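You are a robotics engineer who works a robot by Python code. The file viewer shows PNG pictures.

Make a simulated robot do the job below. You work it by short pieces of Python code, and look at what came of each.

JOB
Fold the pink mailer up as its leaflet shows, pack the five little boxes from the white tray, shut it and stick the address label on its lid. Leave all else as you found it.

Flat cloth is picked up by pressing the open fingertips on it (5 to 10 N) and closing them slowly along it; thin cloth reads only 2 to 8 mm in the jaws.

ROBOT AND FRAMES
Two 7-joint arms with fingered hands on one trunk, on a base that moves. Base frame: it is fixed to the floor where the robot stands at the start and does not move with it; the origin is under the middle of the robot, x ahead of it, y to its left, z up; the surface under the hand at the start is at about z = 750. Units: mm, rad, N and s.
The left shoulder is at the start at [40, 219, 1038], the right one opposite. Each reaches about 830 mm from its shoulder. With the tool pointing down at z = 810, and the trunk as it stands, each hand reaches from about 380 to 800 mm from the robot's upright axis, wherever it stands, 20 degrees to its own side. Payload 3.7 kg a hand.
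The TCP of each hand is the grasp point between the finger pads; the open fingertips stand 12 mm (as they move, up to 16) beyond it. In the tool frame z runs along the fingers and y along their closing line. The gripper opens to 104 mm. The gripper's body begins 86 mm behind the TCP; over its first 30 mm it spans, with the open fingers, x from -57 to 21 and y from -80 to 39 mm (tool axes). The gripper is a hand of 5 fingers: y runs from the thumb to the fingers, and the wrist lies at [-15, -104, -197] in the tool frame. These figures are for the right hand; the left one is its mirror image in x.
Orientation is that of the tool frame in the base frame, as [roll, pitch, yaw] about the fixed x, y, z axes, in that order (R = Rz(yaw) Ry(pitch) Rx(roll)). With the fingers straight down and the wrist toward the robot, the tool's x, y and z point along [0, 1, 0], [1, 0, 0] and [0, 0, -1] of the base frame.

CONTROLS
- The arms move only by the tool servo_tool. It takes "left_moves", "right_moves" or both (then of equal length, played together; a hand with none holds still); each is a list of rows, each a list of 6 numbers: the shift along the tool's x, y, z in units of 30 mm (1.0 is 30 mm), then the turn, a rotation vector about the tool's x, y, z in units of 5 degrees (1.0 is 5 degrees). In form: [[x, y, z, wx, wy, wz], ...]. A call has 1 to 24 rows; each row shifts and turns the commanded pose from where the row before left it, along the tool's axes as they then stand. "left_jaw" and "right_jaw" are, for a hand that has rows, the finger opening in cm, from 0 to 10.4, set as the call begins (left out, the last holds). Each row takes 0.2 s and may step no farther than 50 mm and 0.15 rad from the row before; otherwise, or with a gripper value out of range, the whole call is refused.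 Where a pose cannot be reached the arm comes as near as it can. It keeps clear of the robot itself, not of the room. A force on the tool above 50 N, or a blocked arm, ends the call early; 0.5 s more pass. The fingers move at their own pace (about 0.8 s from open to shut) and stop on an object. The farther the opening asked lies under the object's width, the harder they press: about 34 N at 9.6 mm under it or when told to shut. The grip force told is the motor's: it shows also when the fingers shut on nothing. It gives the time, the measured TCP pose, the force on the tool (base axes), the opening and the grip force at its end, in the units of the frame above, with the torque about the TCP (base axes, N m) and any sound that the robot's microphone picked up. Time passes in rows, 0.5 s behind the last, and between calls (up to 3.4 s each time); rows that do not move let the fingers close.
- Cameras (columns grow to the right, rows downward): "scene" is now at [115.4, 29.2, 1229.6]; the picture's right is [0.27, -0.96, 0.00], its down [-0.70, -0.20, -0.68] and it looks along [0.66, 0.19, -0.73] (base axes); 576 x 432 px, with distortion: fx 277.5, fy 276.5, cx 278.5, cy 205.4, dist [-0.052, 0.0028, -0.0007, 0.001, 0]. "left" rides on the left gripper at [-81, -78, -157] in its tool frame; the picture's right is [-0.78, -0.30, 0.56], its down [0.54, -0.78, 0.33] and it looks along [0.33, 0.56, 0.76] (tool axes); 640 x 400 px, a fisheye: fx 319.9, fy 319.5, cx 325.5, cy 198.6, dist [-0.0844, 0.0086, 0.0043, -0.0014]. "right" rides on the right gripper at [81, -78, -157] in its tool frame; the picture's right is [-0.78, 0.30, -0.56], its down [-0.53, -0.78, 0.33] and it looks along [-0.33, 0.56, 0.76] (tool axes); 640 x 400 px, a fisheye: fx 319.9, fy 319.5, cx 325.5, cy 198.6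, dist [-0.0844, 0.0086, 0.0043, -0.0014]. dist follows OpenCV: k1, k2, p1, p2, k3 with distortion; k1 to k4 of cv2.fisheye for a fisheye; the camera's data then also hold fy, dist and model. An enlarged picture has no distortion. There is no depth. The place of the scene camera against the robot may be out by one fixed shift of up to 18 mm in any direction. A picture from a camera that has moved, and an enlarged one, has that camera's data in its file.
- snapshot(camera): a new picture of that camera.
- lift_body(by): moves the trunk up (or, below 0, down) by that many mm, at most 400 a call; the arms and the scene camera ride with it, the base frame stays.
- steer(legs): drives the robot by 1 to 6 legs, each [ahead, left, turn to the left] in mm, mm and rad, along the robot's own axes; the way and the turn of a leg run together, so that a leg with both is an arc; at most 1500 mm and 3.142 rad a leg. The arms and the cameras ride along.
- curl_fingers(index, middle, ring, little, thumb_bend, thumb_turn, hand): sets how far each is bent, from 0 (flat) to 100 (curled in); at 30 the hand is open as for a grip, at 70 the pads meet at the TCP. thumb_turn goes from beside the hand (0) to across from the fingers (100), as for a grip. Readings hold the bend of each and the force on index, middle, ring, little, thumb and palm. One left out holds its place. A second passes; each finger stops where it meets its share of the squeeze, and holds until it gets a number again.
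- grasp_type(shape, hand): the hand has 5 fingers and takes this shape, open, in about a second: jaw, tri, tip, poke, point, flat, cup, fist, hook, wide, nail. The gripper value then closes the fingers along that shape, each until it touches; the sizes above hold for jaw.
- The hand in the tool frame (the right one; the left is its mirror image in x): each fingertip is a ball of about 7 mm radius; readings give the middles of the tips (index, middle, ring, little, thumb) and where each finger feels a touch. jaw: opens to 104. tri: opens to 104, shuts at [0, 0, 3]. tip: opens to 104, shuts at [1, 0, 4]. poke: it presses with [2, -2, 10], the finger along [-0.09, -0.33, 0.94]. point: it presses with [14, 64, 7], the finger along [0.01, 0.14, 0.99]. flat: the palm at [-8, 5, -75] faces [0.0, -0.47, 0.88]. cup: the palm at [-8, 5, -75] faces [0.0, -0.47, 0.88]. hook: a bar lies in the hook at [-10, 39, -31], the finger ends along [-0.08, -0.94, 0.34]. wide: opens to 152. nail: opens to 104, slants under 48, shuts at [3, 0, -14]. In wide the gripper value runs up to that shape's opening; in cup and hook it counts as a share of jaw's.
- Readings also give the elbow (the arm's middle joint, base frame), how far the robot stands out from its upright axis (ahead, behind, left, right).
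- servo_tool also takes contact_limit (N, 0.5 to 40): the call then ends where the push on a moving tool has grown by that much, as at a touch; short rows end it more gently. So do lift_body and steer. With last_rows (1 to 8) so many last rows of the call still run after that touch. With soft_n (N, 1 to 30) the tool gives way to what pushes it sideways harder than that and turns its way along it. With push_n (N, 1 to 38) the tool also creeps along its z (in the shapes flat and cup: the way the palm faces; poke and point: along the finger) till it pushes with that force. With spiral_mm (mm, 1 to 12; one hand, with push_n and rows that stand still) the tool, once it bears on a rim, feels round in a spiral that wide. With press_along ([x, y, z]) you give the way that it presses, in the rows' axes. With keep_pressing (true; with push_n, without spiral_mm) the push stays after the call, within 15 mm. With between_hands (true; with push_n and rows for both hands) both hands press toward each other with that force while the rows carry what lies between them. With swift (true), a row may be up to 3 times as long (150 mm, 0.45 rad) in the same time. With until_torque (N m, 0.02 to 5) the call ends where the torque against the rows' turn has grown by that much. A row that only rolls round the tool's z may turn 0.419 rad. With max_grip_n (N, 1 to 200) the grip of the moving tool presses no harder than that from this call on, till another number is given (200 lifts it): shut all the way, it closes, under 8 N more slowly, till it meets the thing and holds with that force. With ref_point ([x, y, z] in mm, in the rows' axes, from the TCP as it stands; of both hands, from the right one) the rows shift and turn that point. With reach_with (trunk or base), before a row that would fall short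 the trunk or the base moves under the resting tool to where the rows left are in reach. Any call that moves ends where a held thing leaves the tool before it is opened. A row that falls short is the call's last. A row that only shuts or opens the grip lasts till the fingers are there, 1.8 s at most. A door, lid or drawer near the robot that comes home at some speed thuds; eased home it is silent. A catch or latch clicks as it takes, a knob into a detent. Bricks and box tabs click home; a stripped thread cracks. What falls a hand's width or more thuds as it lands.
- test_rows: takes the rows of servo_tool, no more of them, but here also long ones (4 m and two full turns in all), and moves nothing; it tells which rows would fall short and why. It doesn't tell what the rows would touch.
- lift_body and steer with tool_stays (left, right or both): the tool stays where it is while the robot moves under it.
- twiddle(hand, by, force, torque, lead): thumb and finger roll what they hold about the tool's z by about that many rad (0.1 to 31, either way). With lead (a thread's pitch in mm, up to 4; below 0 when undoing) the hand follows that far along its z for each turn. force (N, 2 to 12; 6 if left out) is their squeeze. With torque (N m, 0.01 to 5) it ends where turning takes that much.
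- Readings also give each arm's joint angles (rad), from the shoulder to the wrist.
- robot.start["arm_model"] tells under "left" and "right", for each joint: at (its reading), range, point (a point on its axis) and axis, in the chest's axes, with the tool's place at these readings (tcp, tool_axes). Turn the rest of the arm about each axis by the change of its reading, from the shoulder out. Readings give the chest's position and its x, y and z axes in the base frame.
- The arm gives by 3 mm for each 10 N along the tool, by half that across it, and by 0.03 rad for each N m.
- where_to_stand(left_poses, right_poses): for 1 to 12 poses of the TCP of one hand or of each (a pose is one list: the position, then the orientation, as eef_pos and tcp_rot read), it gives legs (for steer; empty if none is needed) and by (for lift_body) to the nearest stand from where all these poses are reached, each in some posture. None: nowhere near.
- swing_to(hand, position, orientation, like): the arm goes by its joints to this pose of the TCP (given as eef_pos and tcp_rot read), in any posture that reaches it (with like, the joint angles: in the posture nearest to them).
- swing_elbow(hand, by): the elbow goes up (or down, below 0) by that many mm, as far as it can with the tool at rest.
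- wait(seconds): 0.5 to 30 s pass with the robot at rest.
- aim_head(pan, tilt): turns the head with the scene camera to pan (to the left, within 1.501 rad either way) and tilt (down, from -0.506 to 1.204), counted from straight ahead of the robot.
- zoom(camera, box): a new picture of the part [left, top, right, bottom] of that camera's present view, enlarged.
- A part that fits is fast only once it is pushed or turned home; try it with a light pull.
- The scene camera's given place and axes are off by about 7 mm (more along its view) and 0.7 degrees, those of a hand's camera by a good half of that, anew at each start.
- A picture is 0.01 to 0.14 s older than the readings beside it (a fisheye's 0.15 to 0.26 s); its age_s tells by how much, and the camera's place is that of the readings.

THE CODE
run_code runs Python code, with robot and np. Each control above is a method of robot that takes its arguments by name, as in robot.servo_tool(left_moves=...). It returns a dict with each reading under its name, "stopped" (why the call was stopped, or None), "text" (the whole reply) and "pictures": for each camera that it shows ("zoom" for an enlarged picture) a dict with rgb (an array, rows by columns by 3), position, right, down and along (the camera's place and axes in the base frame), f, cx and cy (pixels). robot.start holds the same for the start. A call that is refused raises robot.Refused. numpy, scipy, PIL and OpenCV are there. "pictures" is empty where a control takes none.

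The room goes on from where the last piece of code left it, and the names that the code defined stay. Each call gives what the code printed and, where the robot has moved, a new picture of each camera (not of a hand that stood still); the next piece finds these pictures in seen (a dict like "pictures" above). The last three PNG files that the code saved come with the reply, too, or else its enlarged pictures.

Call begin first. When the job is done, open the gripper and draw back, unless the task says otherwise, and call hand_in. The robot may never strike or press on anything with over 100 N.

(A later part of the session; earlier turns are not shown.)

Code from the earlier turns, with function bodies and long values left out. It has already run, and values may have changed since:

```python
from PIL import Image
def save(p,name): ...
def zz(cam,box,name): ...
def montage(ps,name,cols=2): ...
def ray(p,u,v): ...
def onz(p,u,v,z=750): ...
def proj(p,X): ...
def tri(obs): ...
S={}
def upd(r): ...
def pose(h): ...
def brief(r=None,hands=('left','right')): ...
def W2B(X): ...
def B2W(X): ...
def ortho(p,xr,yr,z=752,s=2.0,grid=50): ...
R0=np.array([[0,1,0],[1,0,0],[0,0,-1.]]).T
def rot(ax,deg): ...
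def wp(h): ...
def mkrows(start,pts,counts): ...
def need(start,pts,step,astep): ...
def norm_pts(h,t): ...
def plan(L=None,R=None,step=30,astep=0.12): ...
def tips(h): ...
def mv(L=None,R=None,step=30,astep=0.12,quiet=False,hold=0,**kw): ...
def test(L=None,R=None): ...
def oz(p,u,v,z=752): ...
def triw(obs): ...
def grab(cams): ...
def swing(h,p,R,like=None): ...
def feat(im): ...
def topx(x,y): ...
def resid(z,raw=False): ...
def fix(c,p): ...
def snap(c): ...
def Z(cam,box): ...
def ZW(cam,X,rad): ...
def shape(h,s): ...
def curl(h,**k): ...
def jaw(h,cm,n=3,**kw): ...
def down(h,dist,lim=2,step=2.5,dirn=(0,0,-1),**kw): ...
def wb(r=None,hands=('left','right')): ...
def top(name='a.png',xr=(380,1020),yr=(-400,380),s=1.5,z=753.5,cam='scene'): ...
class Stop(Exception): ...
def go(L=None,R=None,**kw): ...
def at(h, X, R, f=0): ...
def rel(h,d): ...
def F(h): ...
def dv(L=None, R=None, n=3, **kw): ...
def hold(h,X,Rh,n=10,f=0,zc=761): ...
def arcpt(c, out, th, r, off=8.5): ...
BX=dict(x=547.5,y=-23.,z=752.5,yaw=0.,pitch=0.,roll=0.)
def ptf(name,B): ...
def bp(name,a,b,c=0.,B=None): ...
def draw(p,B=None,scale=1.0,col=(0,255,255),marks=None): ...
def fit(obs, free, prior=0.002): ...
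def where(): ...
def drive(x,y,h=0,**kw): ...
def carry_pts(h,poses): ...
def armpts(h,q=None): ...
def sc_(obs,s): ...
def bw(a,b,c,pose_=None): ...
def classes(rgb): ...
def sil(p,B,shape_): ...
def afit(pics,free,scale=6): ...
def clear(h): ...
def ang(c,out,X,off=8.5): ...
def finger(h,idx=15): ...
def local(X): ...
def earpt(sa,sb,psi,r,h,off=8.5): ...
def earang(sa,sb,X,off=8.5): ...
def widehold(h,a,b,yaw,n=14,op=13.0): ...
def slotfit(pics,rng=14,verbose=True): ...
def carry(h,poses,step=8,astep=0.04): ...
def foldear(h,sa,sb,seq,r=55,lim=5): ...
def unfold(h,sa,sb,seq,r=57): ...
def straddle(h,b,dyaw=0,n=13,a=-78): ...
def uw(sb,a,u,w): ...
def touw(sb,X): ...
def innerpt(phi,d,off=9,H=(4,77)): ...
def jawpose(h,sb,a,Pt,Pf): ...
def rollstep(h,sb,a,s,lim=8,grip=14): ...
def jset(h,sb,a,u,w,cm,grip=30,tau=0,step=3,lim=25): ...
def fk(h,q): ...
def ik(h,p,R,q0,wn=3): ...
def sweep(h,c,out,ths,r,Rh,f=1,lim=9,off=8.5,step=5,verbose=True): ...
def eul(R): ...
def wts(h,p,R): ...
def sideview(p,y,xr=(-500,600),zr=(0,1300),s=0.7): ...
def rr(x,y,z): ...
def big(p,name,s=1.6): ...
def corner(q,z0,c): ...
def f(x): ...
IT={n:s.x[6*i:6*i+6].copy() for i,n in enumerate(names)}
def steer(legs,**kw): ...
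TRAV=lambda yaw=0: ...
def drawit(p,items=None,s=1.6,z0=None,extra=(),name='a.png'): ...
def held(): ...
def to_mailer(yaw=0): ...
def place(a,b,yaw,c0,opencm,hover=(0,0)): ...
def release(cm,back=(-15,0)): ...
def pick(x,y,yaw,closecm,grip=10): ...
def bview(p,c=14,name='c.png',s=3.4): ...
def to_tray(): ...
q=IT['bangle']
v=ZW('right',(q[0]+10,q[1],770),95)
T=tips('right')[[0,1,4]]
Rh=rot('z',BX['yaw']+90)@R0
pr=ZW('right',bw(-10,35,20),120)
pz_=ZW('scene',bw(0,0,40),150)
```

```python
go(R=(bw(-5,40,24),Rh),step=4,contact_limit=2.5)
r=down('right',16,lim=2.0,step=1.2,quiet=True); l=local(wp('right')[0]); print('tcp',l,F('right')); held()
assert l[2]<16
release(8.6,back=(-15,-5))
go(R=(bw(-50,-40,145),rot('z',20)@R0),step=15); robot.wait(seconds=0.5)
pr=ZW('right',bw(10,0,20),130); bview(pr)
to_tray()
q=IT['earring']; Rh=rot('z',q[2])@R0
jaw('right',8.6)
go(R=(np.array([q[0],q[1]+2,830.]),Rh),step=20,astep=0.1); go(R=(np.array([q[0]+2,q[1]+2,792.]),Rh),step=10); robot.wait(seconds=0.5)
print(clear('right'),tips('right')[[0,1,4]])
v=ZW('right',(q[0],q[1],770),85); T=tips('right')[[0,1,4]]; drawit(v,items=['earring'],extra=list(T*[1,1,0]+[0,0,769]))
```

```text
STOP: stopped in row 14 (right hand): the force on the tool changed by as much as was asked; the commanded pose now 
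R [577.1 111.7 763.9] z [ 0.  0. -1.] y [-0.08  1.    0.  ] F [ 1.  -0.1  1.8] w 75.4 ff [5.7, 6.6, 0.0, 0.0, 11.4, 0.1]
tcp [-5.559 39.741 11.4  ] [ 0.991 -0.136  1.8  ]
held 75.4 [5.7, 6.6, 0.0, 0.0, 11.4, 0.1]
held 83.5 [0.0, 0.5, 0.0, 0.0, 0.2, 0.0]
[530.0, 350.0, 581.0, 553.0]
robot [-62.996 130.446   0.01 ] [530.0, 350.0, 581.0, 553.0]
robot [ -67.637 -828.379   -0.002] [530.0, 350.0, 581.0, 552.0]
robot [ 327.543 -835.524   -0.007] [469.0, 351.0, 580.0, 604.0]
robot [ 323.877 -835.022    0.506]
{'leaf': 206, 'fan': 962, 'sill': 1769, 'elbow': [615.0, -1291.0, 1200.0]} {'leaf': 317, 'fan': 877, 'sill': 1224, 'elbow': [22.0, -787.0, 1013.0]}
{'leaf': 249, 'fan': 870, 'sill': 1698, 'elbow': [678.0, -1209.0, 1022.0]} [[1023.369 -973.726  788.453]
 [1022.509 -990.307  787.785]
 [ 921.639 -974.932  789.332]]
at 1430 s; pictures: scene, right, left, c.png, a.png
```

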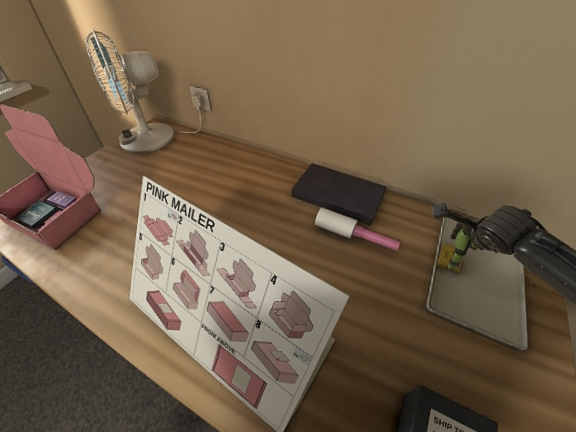

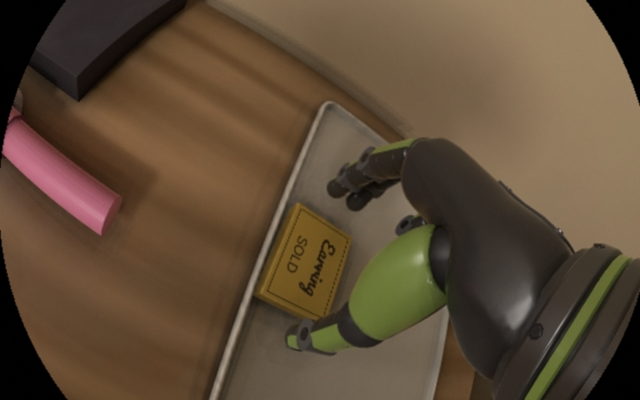

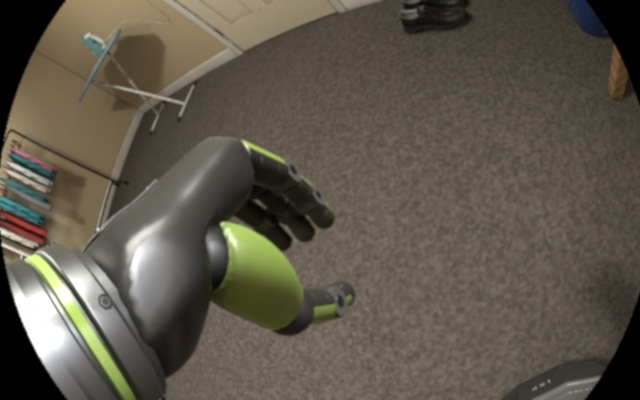

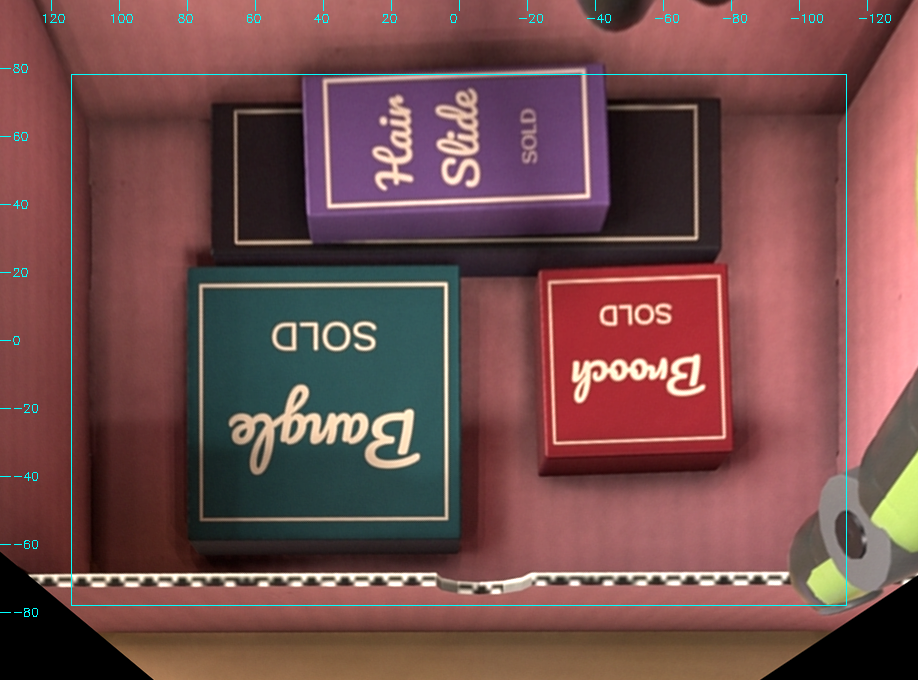

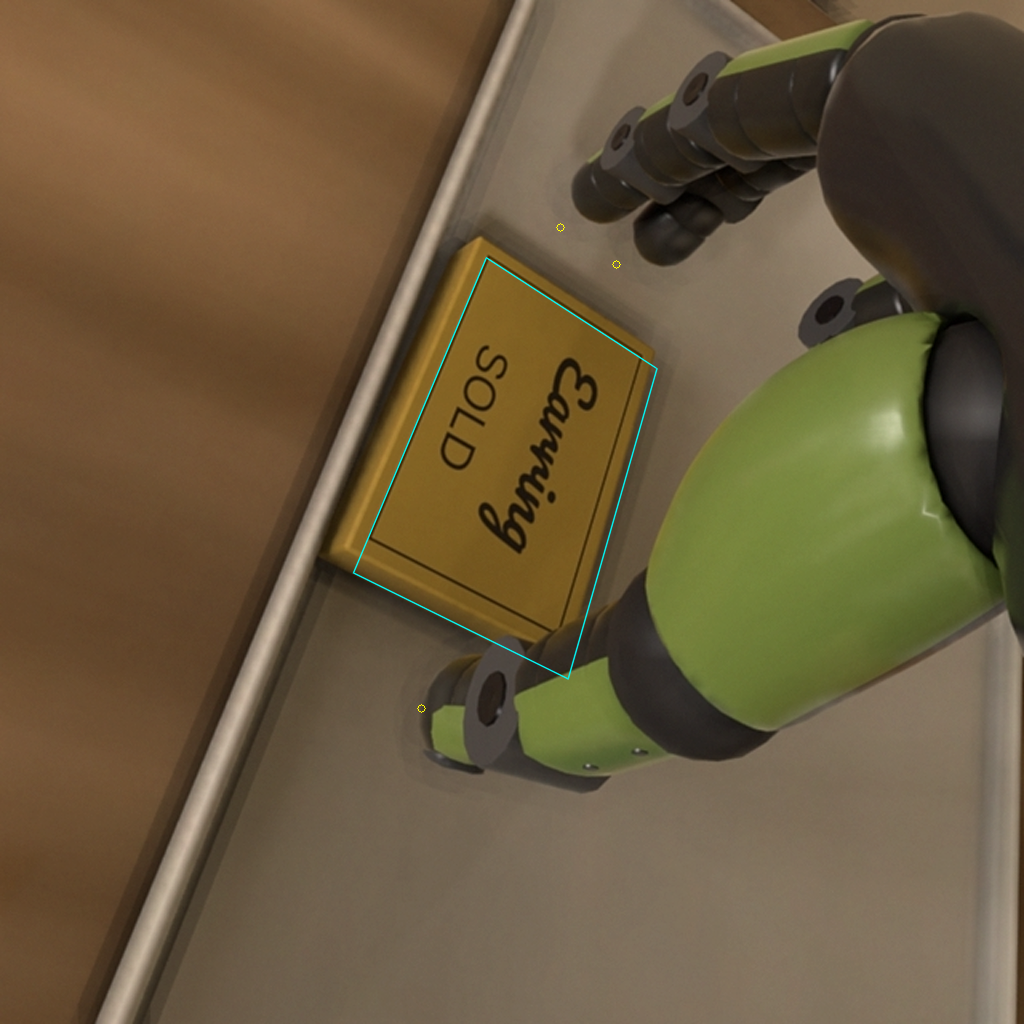

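```python
pick(q[0]+4.5,q[1]+2.5,q[2],5.4,grip=10)
```

```text
pre [ 976.595 -979.654  778.8  ]
STOP: stopped in row 14 (right hand): the force on the tool changed by as much as was asked; the commanded pose now 
R [ 976.1 -978.   765.7] z [ 0.01  0.   -1.  ] y [ 1.   -0.07  0.01] F [-0.1 -0.9  1.3] w 85.3 ff [0.0, 1.4, 0.1, 0.1, 0.0, 0.0]
[[1027.085 -973.253  762.566]
 [1026.248 -989.832  761.801]
 [ 925.353 -974.563  762.464]] [0.0, 1.4, 0.1, 0.1, 0.0, 0.0]
held 64.5 [4.8, 4.9, 0.0, 0.1, 9.3, 0.0]
[ 0.288 -0.847  0.1  ]
held 64.5 [4.7, 4.6, 0.1, 0.1, 9.4, 0.1]
[-0.07, 0.24, -0.13]
at 1441 s; pictures: scene, right, a.png, b.png
```

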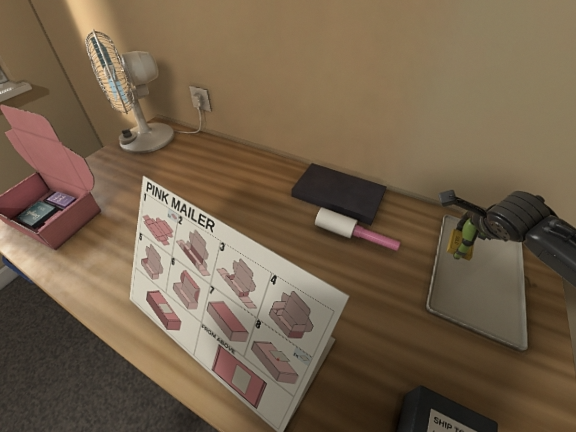

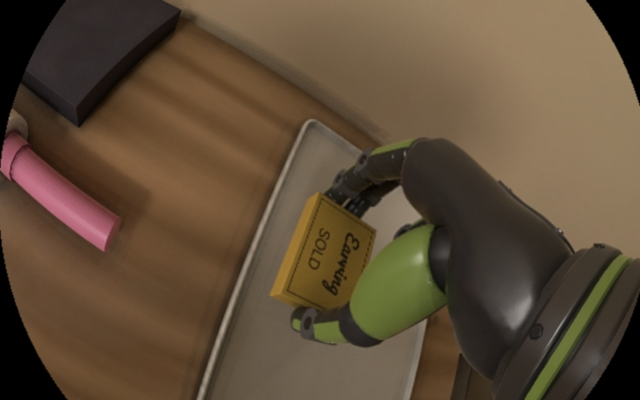

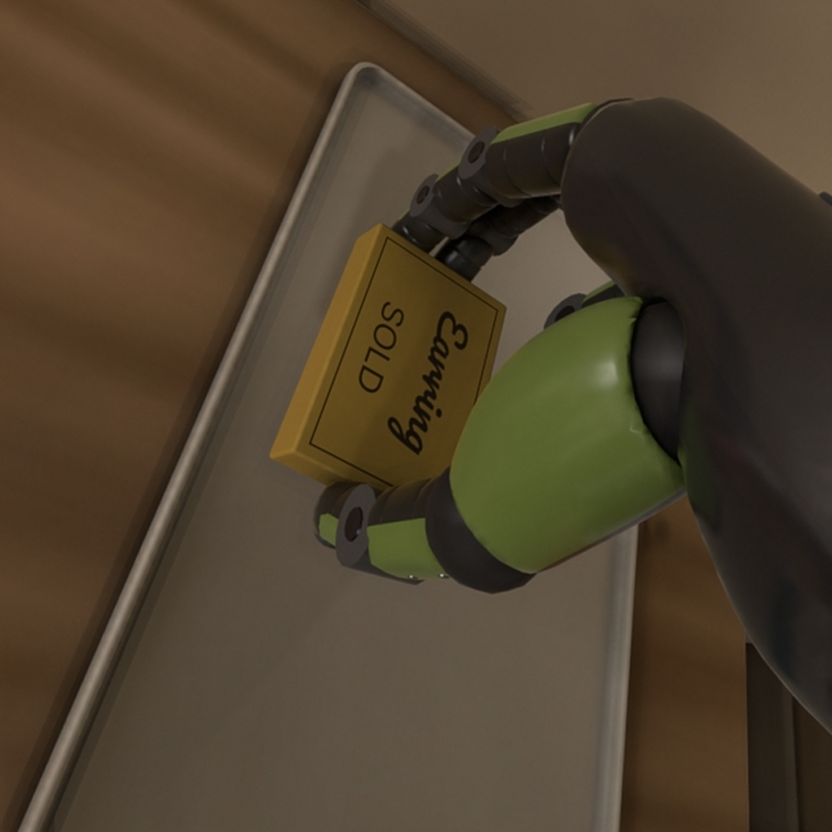

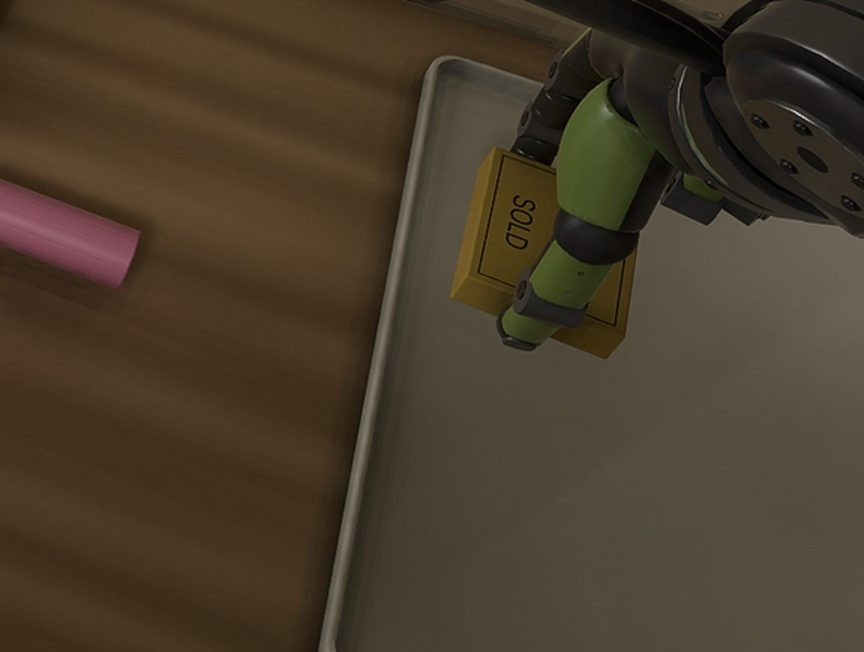

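```python
to_mailer(45); drive(70,130,0)
place(-10,38,90,14,7.8,hover=(-12,-3))
l=local(wp('right')[0]); assert 22<l[2]<31
release(7.8,back=(-15,-5))
go(R=(bw(-50,-40,145),rot('z',20)@R0),step=15); robot.wait(seconds=0.5)
pr=ZW('right',bw(10,0,20),130); bview(pr)
go(R=(np.array([470,-150,900.]),rot('z',20)@R0),step=20)
pz_=ZW('scene',bw(0,0,120),230); Image.fromarray(draw(pz_,scale=2)).save('b.png')
```

```text
{'leaf': 250, 'fan': 1003, 'sill': 1787, 'elbow': [601.0, -1293.0, 1223.0]}
robot [ 328.249 -837.74     0.005]
robot [ -58.88  -833.715    0.004] [459.0, 351.0, 580.0, 593.0]
held 64.3 [5.0, 4.6, 0.0, 0.0, 9.5, 0.0]
[516.0, 350.0, 581.0, 558.0]
robot [-62.707 131.819   0.   ] [515.0, 350.0, 582.0, 557.0]
held 66.2 [4.7, 4.7, 0.0, 0.0, 9.5, 0.0]
robot [ 70.521 125.901   0.005] [515.0, 350.0, 581.0, 559.0]
held 65.2 [4.9, 4.5, 0.0, 0.0, 9.4, 0.1]
STOP: stopped in row 11 (right hand): the force on the tool changed by as much as was asked; the commanded pose now 
R [572.8 111.  780.3] z [-0.    0.01 -1.  ] y [-0.07  1.    0.01] F [ 0.6 -0.3  0.5] w 65.2 ff [4.8, 4.7, 0.0, 0.0, 9.5, 0.1]
tcp [-9.841 39.34  27.8  ] [ 0.567 -0.28   0.5  ]
held 65.2 [4.8, 4.7, 0.0, 0.0, 9.5, 0.1]
held 79.0 [0.0, 0.0, 0.0, 0.0, 0.0, 0.0]
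at 1482 s; pictures: scene, right, left, c.png, b.png
```

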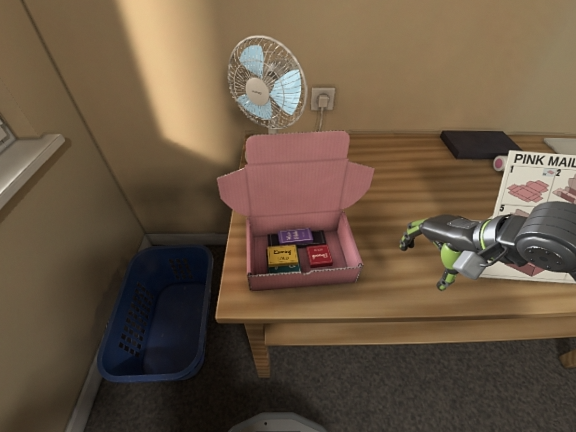

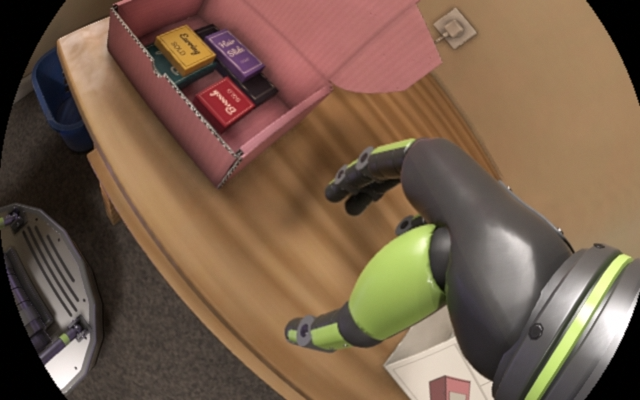

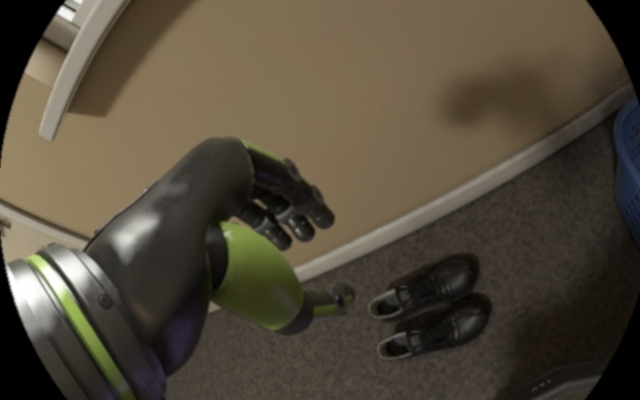

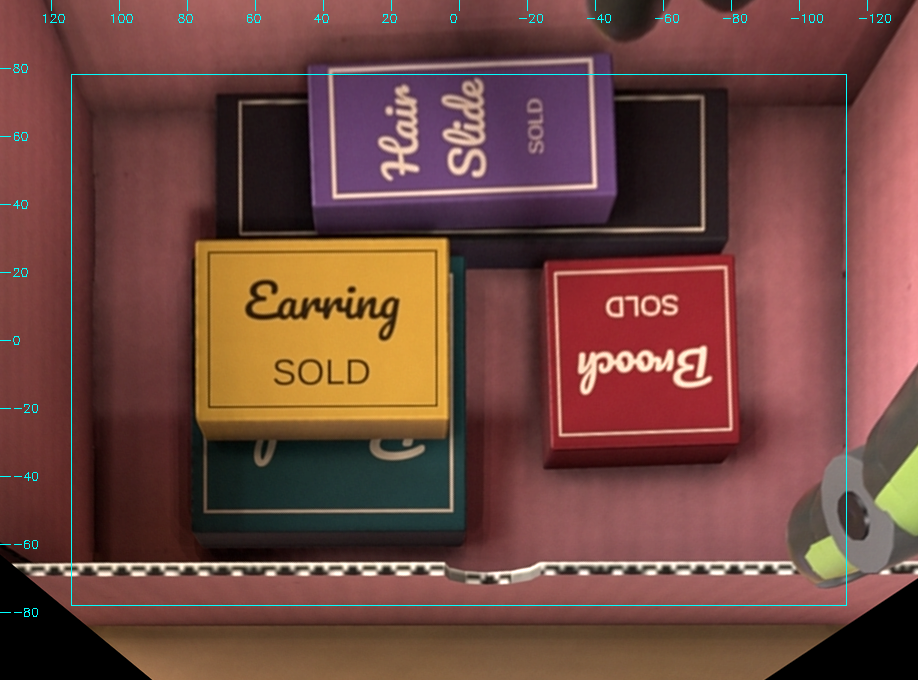

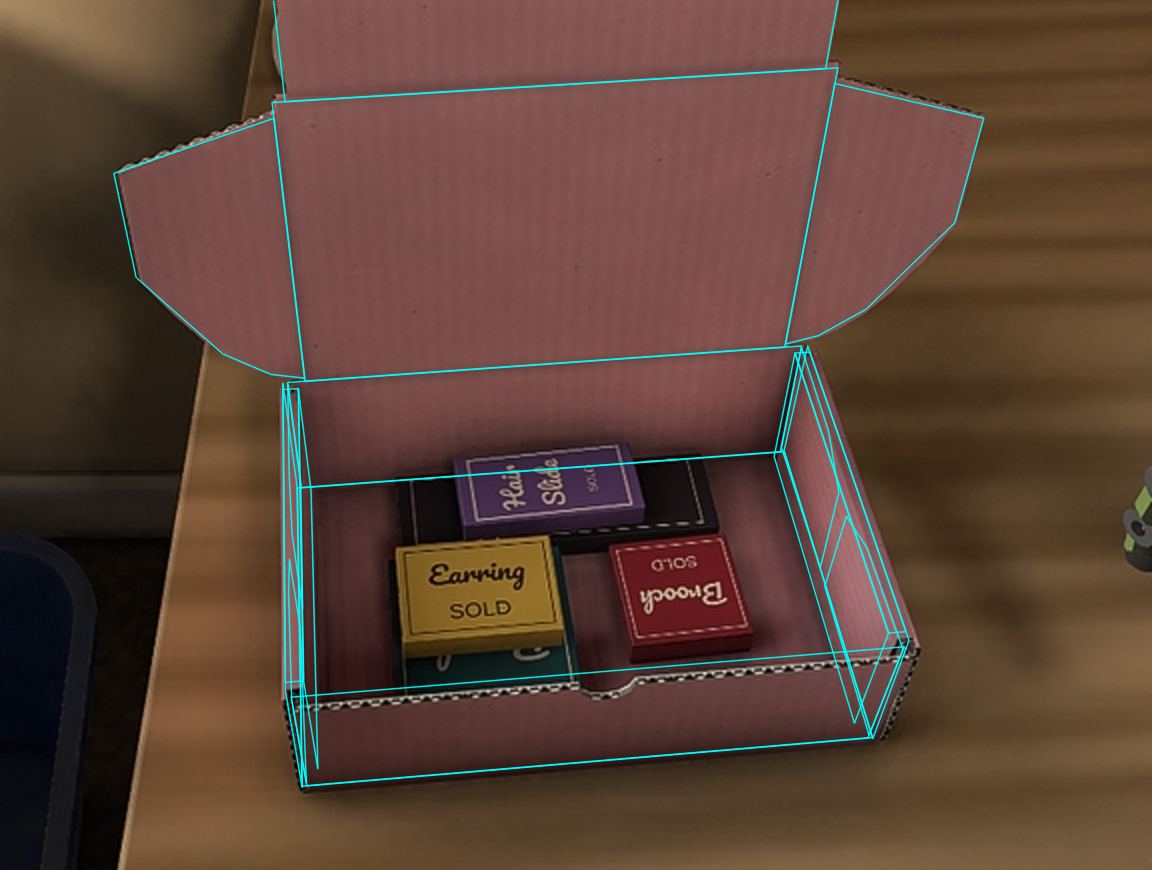

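```python
print(clear('right'))
go(R=(np.array([470,-90,930.]),rot('z',10)@R0),step=20)
drive(-10,80,0)
pathL=[(rr(150,570,780),rot('z',60)@R0),(rr(340,420,860),rot('z',20)@R0),(rr(400,280,900),rot('z',-10)@R0)]
test(L=pathL)
for t in pathL:
    go(L=t,step=25,astep=0.12); print(clear('left'),S['left_joint angles'])
shape('left','point'); print(S['left_fingertips'])
p=snap('scene'); pl=snap('left'); pr=snap('right'); BX.update(F=85)
Image.fromarray(draw(ZW('scene',bw(0,0,130),240),scale=2)).save('a.png'); Image.fromarray(draw(pl,scale=1.5)).save('b.png'); Image.fromarray(draw(pr,scale=1.5)).save('c.png')
```

```text
{'leaf': 187, 'fan': 413, 'sill': 866, 'elbow': [156.0, -395.0, 1074.0]}
robot [-10.453  86.617   0.008] [474.0, 350.0, 580.0, 559.0]
every row is in reach
left fingertips at the last pose, as now bent (base frame): [[261.0, 1096.0, 896.0], [261.0, 1113.0, 896.0], [262.0, 1129.0, 900.0], [265.0, 1144.0, 912.0], [210.0, 1104.0, 897.0]]
{'leaf': 836, 'fan': 756, 'sill': 121, 'elbow': [-187.0, 430.0, 959.0]} [-0.857, 0.365, 0.929, 2.138, 0.469, -1.147, 0.649]
{'leaf': 807, 'fan': 587, 'sill': 223, 'elbow': [-55.0, 552.0, 977.0]} [-0.511, 0.873, 0.532, 2.32, 0.672, -1.367, 0.623]
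{'leaf': 708, 'fan': 456, 'sill': 206, 'elbow': [77.0, 569.0, 993.0]} [0.183, 1.012, -0.159, 2.302, 0.84, -1.417, 0.525]
[[-13.7, 62.7, 0.3], [9.1, -7.8, -53.3], [24.8, -9.8, -60.3], [37.3, -10.6, -63.6], [-18.8, 33.2, -27.2]]
at 1495 s; pictures: scene, right, left, a.png, b.png, c.png
```

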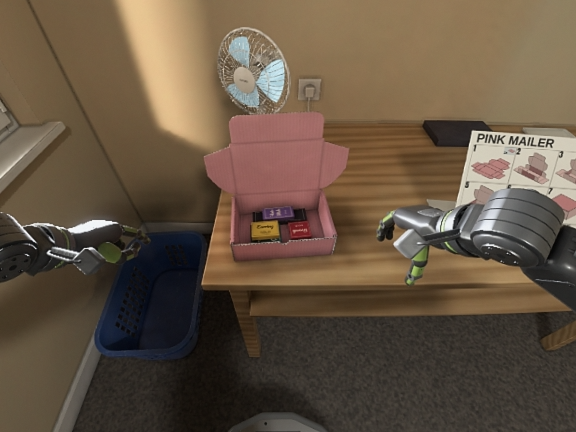

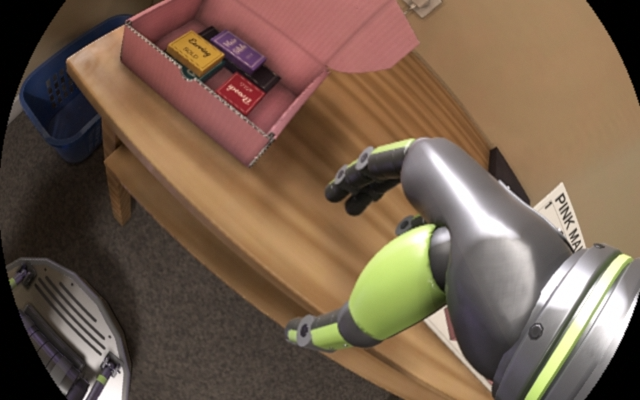

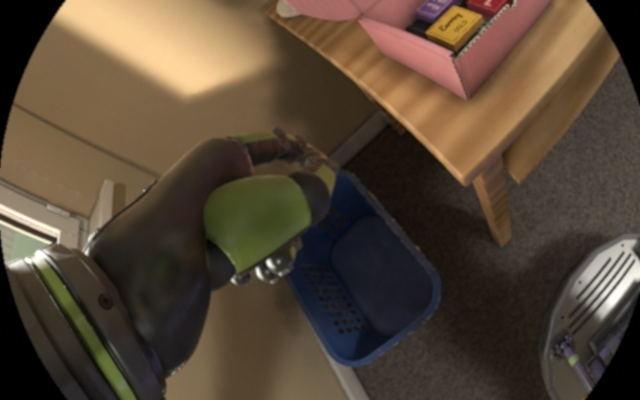

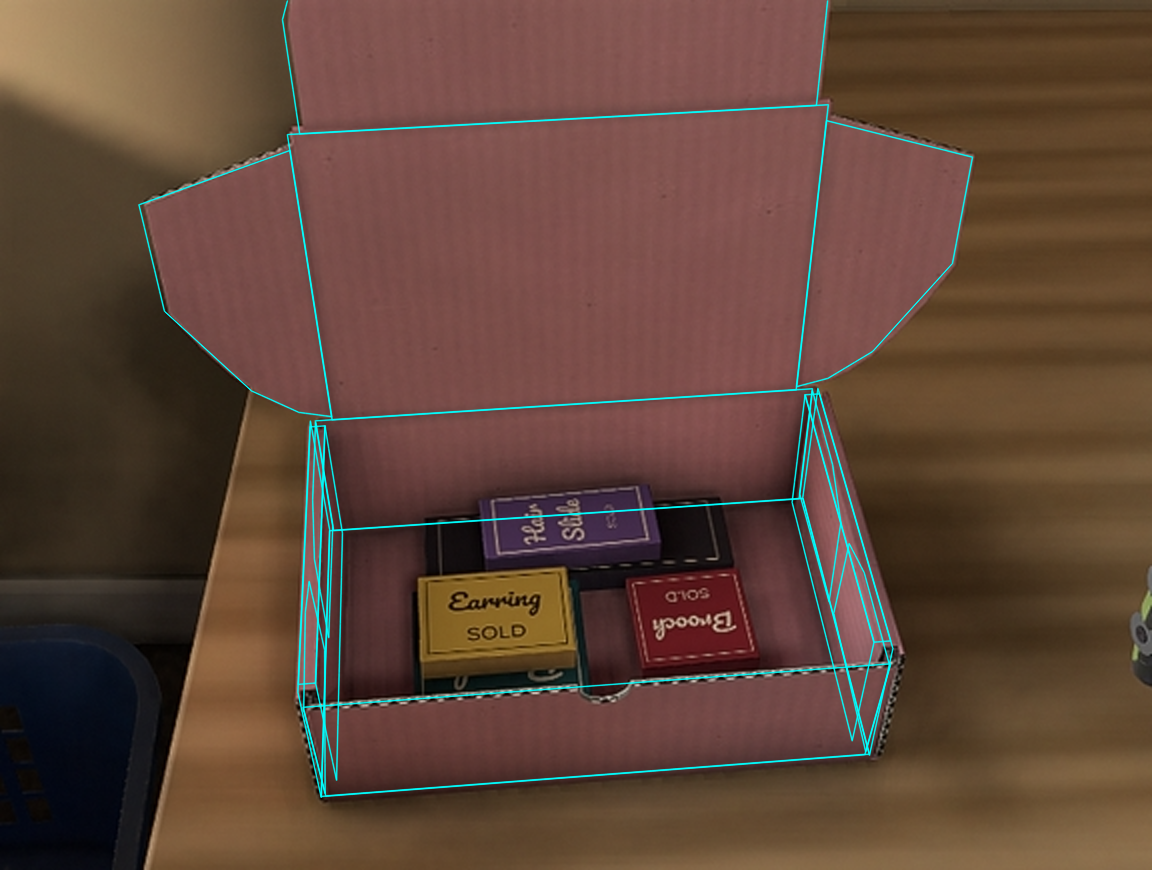

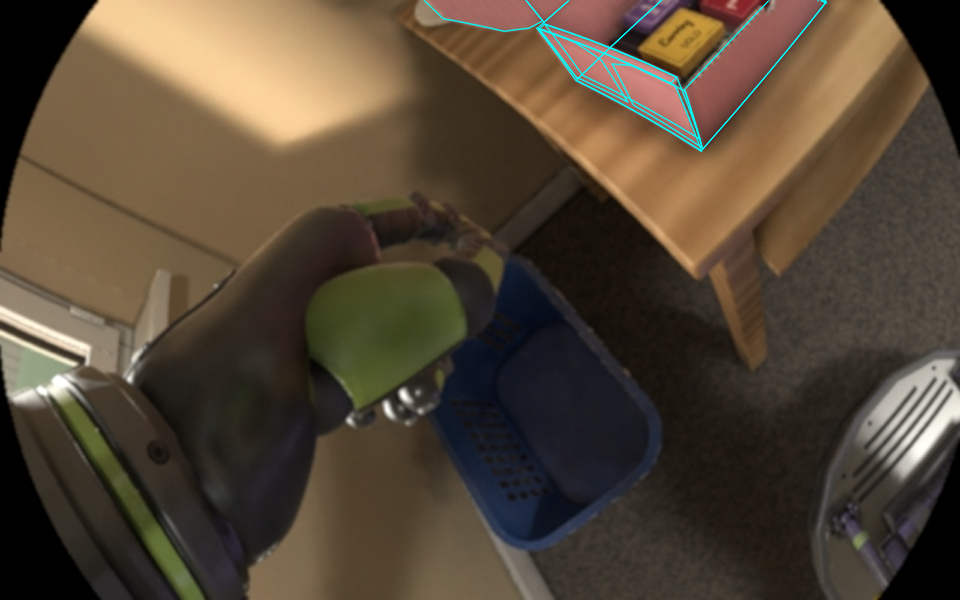

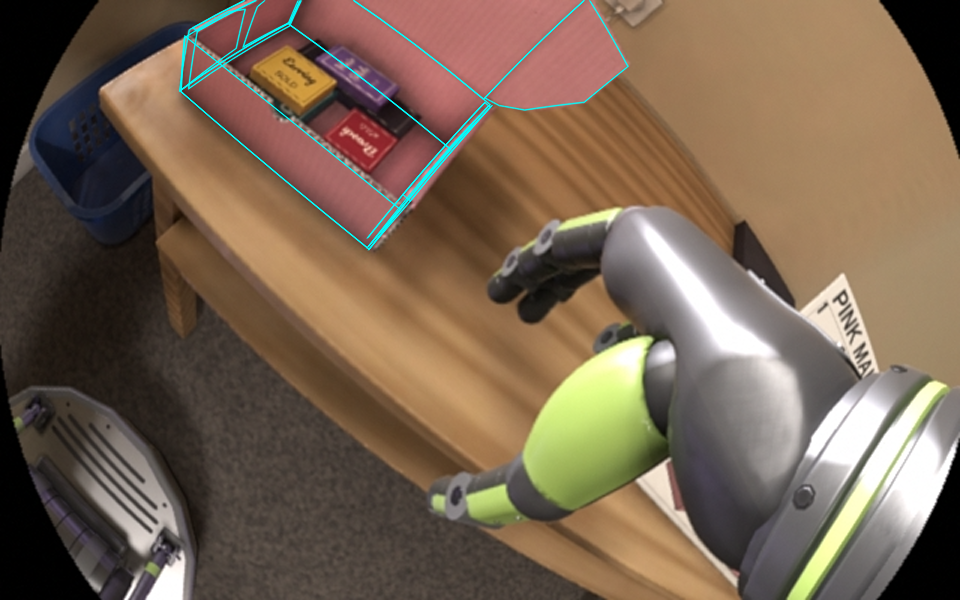

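```python
def RB(R): return rot('z',BX['yaw'])@R
def frame(z,y):
    z=np.array(z,float); z/=np.linalg.norm(z); y=np.array(y,float); y-=z*(y@z); y/=np.linalg.norm(y); return np.array([np.cross(y,z),y,z]).T
RSUP=RB(frame([0.5,-0.866,0.08],[0.866,0.5,0.1]))
PT=[-13.7,62.7,0.3]
def lidpt(s,b,off): return bp('lid',154+s,b,off)
print(local(lidpt(137,15,8.5)),local(lidpt(137,15,0)))
t1=at('left',bw(-40,120,213),RSUP,PT); t2=at('left',bw(55,15,212),RSUP,PT)
test(L=[t1,t2])
go(L=t1,step=20,astep=0.1); print(clear('left'),S['left_joint angles'])
go(L=t2,step=15); print(local(tips('left')),clear('left'),S['left_joint angles'])
jaw('right',10.4); print(S['right_fingertips'])
TF=[0.,59.,3.5]
t=at('right',bw(60,15,345),RB(R0),TF); test(R=t)
go(R=(np.array([480,-40,1090.]),RB(R0)),step=25); go(R=t,step=20); print(local(tips('right')),clear('right'))
Image.fromarray(draw(snap('scene'),scale=2)).save('a.png')
```

```text
[ 78.386  15.    211.668] [ 86.881  15.    211.371]
every row is in reach
left fingertips at the last pose, as now bent (base frame): [[524.0, 866.0, 968.0], [440.0, 857.0, 933.0], [436.0, 861.0, 917.0], [436.0, 864.0, 905.0], [484.0, 866.0, 968.0]]
{'leaf': 560, 'fan': 380, 'sill': 459, 'elbow': [12.0, 315.0, 840.0]} [-0.112, 0.059, -0.195, 1.988, 0.642, -0.199, 0.96]
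[[ 55.381  15.474 211.836]
 [-29.776  28.354 177.459]
 [-33.412  31.188 160.623]
 [-33.134  33.837 148.413]
 [ 14.783  22.923 209.442]] {'leaf': 451, 'fan': 272, 'sill': 476, 'elbow': [120.0, 245.0, 858.0]} [0.237, -0.155, -0.302, 1.527, -0.031, -0.105, 1.497]
[[9.0, 57.0, 3.5], [-8.9, 59.0, 3.0], [-24.8, -7.2, -56.2], [-35.5, -7.6, -61.7], [0.2, -59.9, 1.8]]
every row is in reach
right fingertips at the last pose, as now bent (base frame): [[527.0, 873.0, 1098.0], [533.0, 856.0, 1097.0], [472.0, 826.0, 1157.0], [473.0, 815.0, 1163.0], [414.0, 839.0, 1099.0]]
[[ 57.559  24.633 343.714]
 [ 59.572   6.734 344.233]
 [ -6.641  -9.153 403.422]
 [ -7.036 -19.848 408.932]
 [-59.335  15.752 345.375]] {'leaf': 302, 'fan': 260, 'sill': 644, 'elbow': [348.0, -166.0, 1176.0]}
at 1509 s; pictures: scene, right, left, a.png
```

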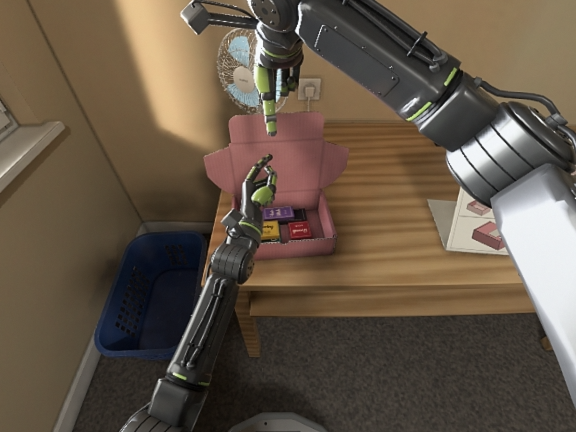

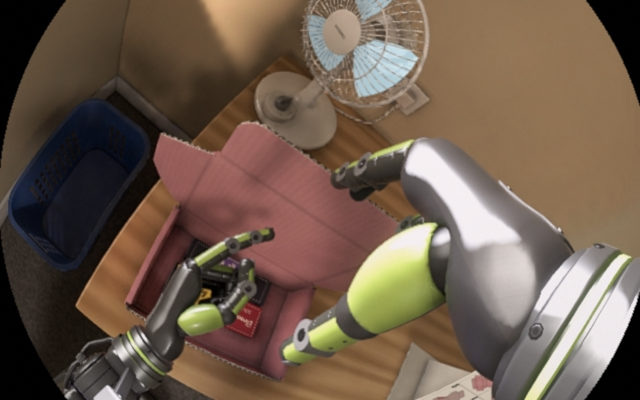

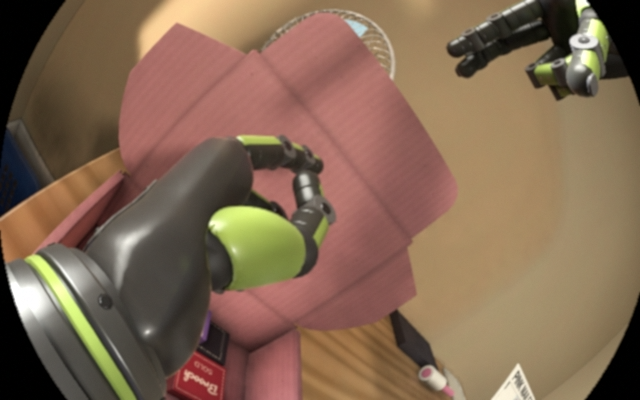

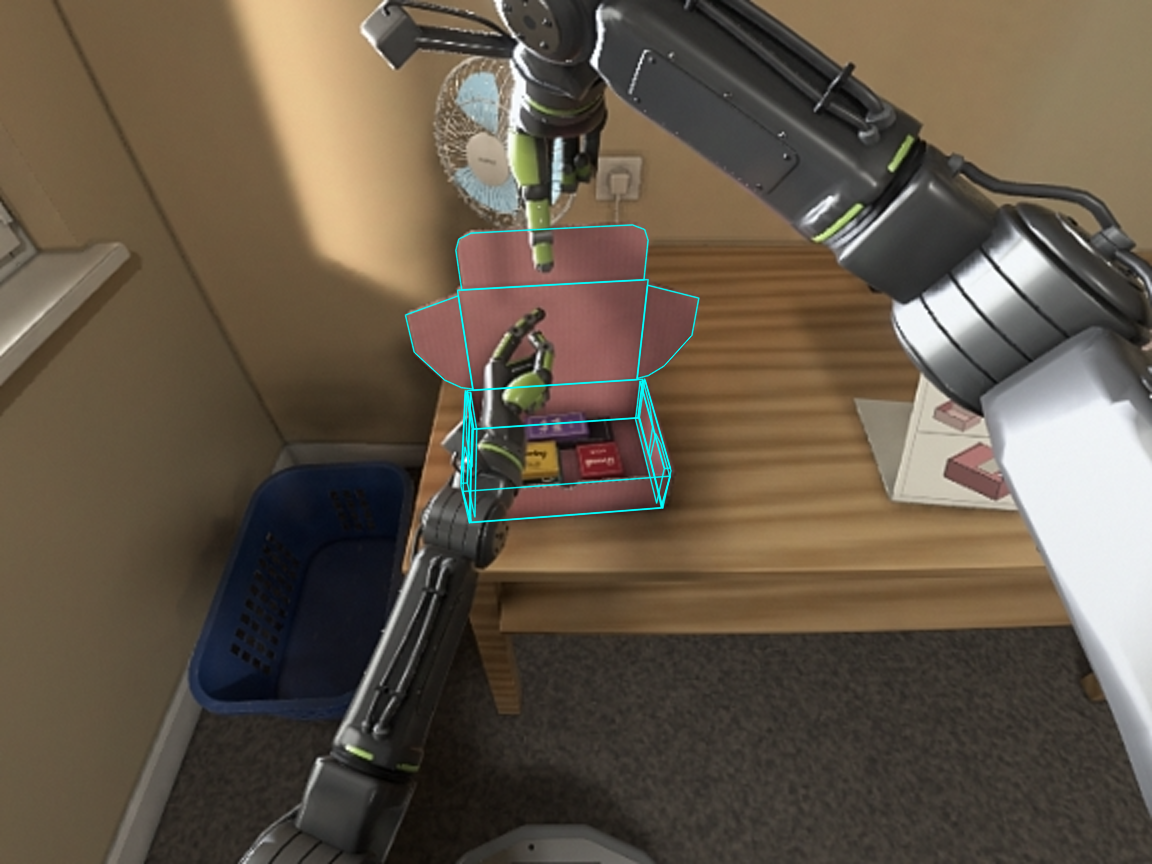

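```python
go(L=at('left',bw(77,15,214),RSUP,PT),step=4,contact_limit=3)
TF=[3.,58.,3.3]
go(R=at('right',bw(106,13,340),RB(R0),TF),step=15); go(R=at('right',bw(104,13,286),RB(R0),TF),step=8,contact_limit=3)
print(local(tips('right'))[:2],local(tips('left'))[0])
CR=local(lidpt(155.5,13,0)); print(CR)
def tuckpt(th,t=54,off=8.5,cr=None):
    cr=CR if cr is None else cr; r=np.radians(th); return bw(cr[0]-t*np.sin(r)+off*np.cos(r),cr[1],cr[2]+t*np.cos(r)+off*np.sin(r))
def look(): 
    Image.fromarray(draw(ZW('scene',bw(0,0,160),240),scale=2)).save('a.png'); Image.fromarray(draw(snap('left'),scale=1.5)).save('b.png'); Image.fromarray(draw(snap('right'),scale=1.5)).save('c.png')
for th,t in ((0,55),(12,54),(25,53),(40,52)):
    r=mv(R=at('right',tuckpt(th,t),RB(rot('y',th*0.2)@R0),TF),step=4,contact_limit=10,quiet=True,hold=1)
    print(th,np.round(F('right'),1),S['right_finger forces'],np.round(F('left'),1),r['stopped'])
BX.update(tuck=40); look()
```

```text
[[101.143  15.578 286.284]
 [104.433  -1.621 287.53 ]] [ 75.925  16.014 215.831]
[ 87.527  13.    229.86 ]
0 [ 1.5 -0.3  1.6] [1.3, 0.0, 0.1, 0.1, 0.0, 0.0] [-0.9  0.1  0.7] None
12 [2.5 0.8 0.7] [3.1, 0.0, 0.0, 0.0, 0.0, 0.1] [-3.7  0.7  0.9] None
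25 [ 3.6  1.4 -0.8] [3.6, 0.1, 0.0, 0.1, 0.1, 0.0] [-4.3 -1.1 -0.4] None
40 [4.6 1.1 1.3] [4.3, 0.1, 0.1, 0.0, 0.0, 0.1] [-5.5 -0.4 -1.7] None
at 1521 s; pictures: scene, right, left, a.png, b.png, c.png
```

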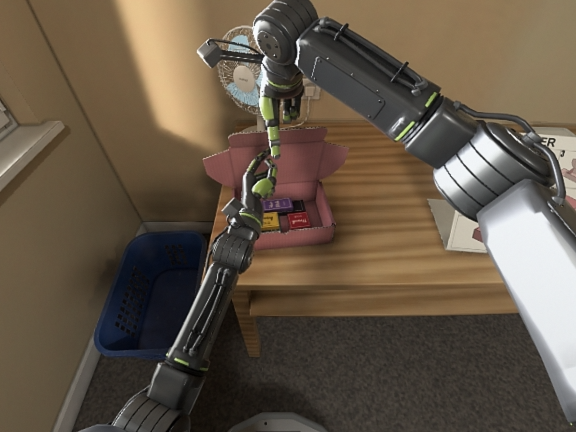

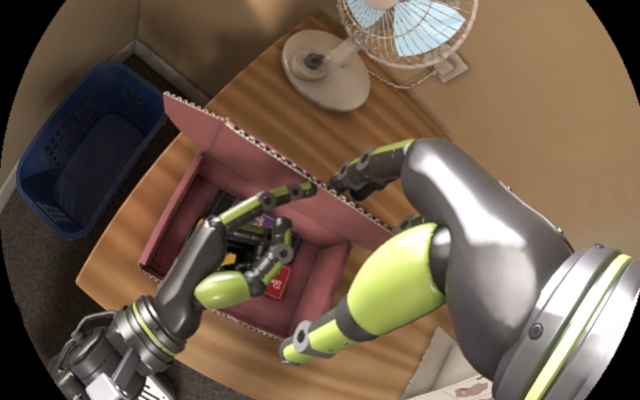

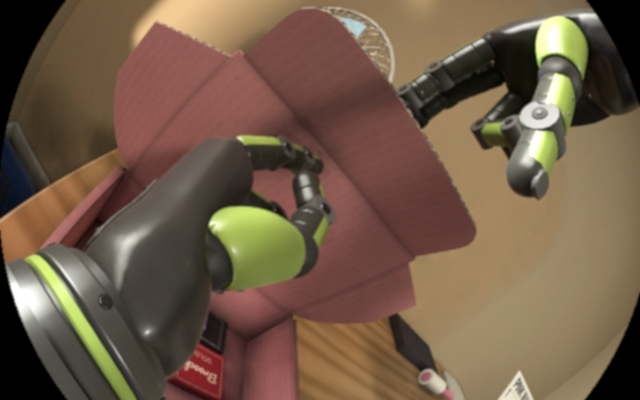

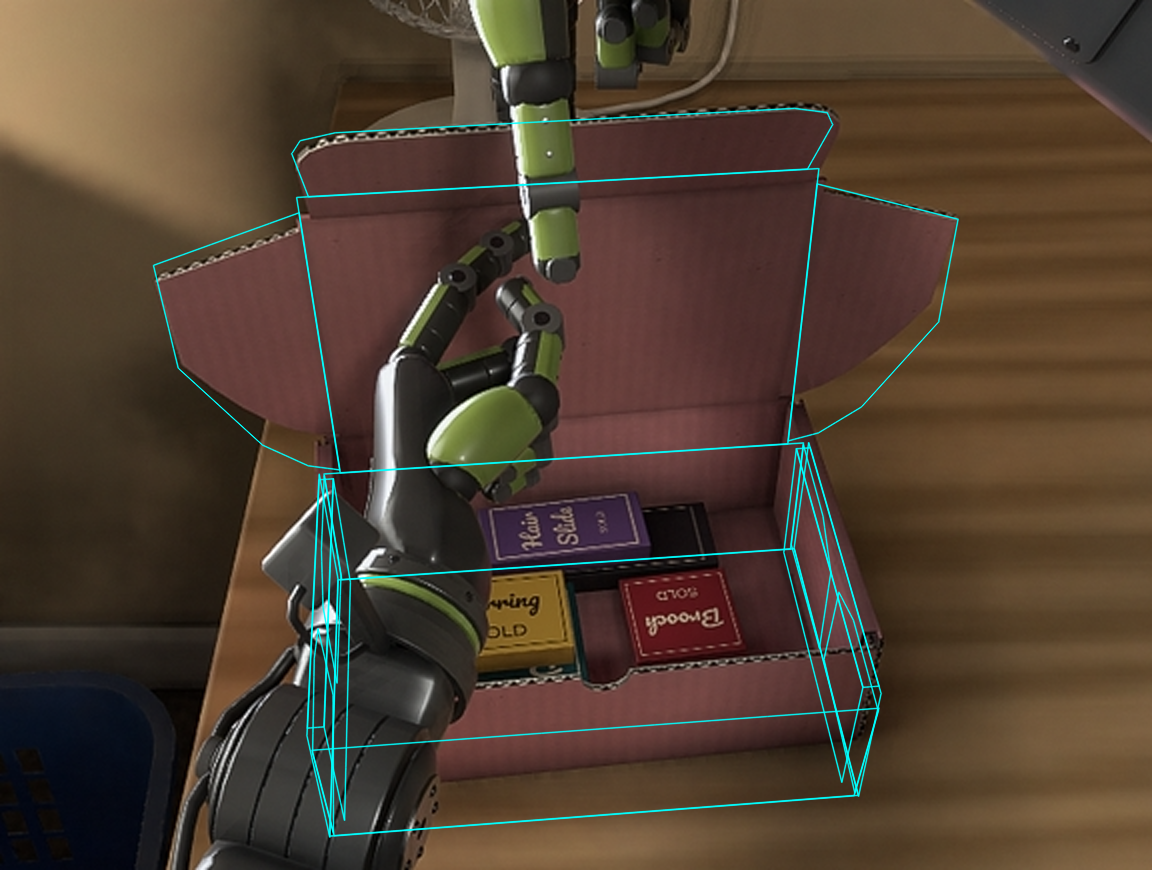

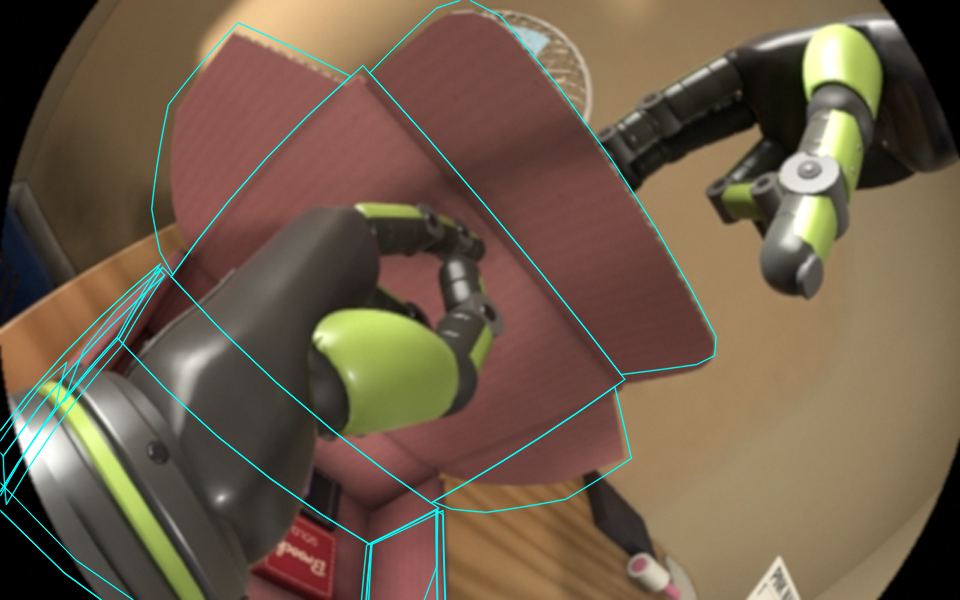

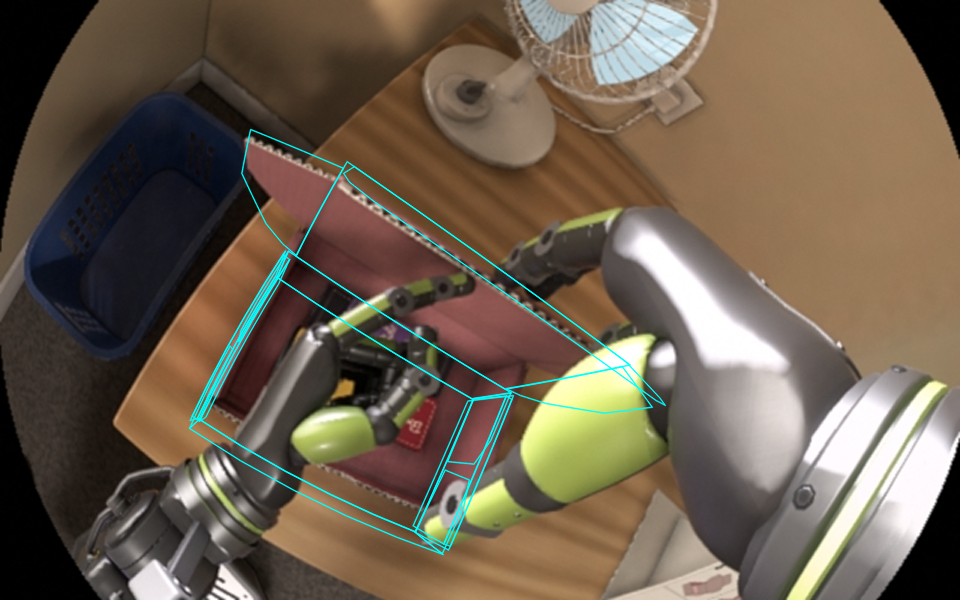

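```python
BX0=dict(BX)
ps=ZW('scene',bw(0,0,160),240); pl=snap('left'); pr=snap('right')
BX.update(x=622,y=76,lid=15,tuck=26)
obs=sc_([(ps,879,655,'F',-154,-121),(ps,862,742,'base',-80,-123),(ps,159,279,'dL',280,178),(ps,957,219,'dR',280,-178),(ps,301,216,'lid',309.5,112),(ps,826,181,'lid',309.5,-112),(ps,800,402,'B',154,-117),(ps,326,439,'B',154,117),(ps,345,134,'tuck',379,86),(ps,795,105,'tuck',379,-86)],2)+sc_([(pl,235,33,'dL',280,178),(pl,629,459,'dR',280,-178),(pl,618,385,'lid',309.5,-112),(pr,246,139,'dL',280,178),(pl,712,330,'tuck',379,-88)],1.5)
fit(obs,['x','y','yaw','lid','tuck'])
Image.fromarray(draw(ps,scale=2)).save('a.png'); Image.fromarray(draw(pl,scale=1.5)).save('b.png')
print(local(lidpt(155.5,13,0)),local(tips('left'))[0],local(tips('right'))[:2])
```

```text
{'x': 612.9, 'y': 71.1, 'yaw': 5.9, 'lid': 12.6, 'tuck': 20.8} res [1.2 1.8 1.5 1.  0.4 1.3 5.7 4.  1.6 1.7 3.7 1.7 4.3 0.8 5. ]
[ 53.45   13.    227.293] [ 47.713  16.572 214.191] [[ 31.273  20.142 277.445]
 [ 36.155   2.812 277.304]]
at 1521 s; pictures: a.png, b.png
```

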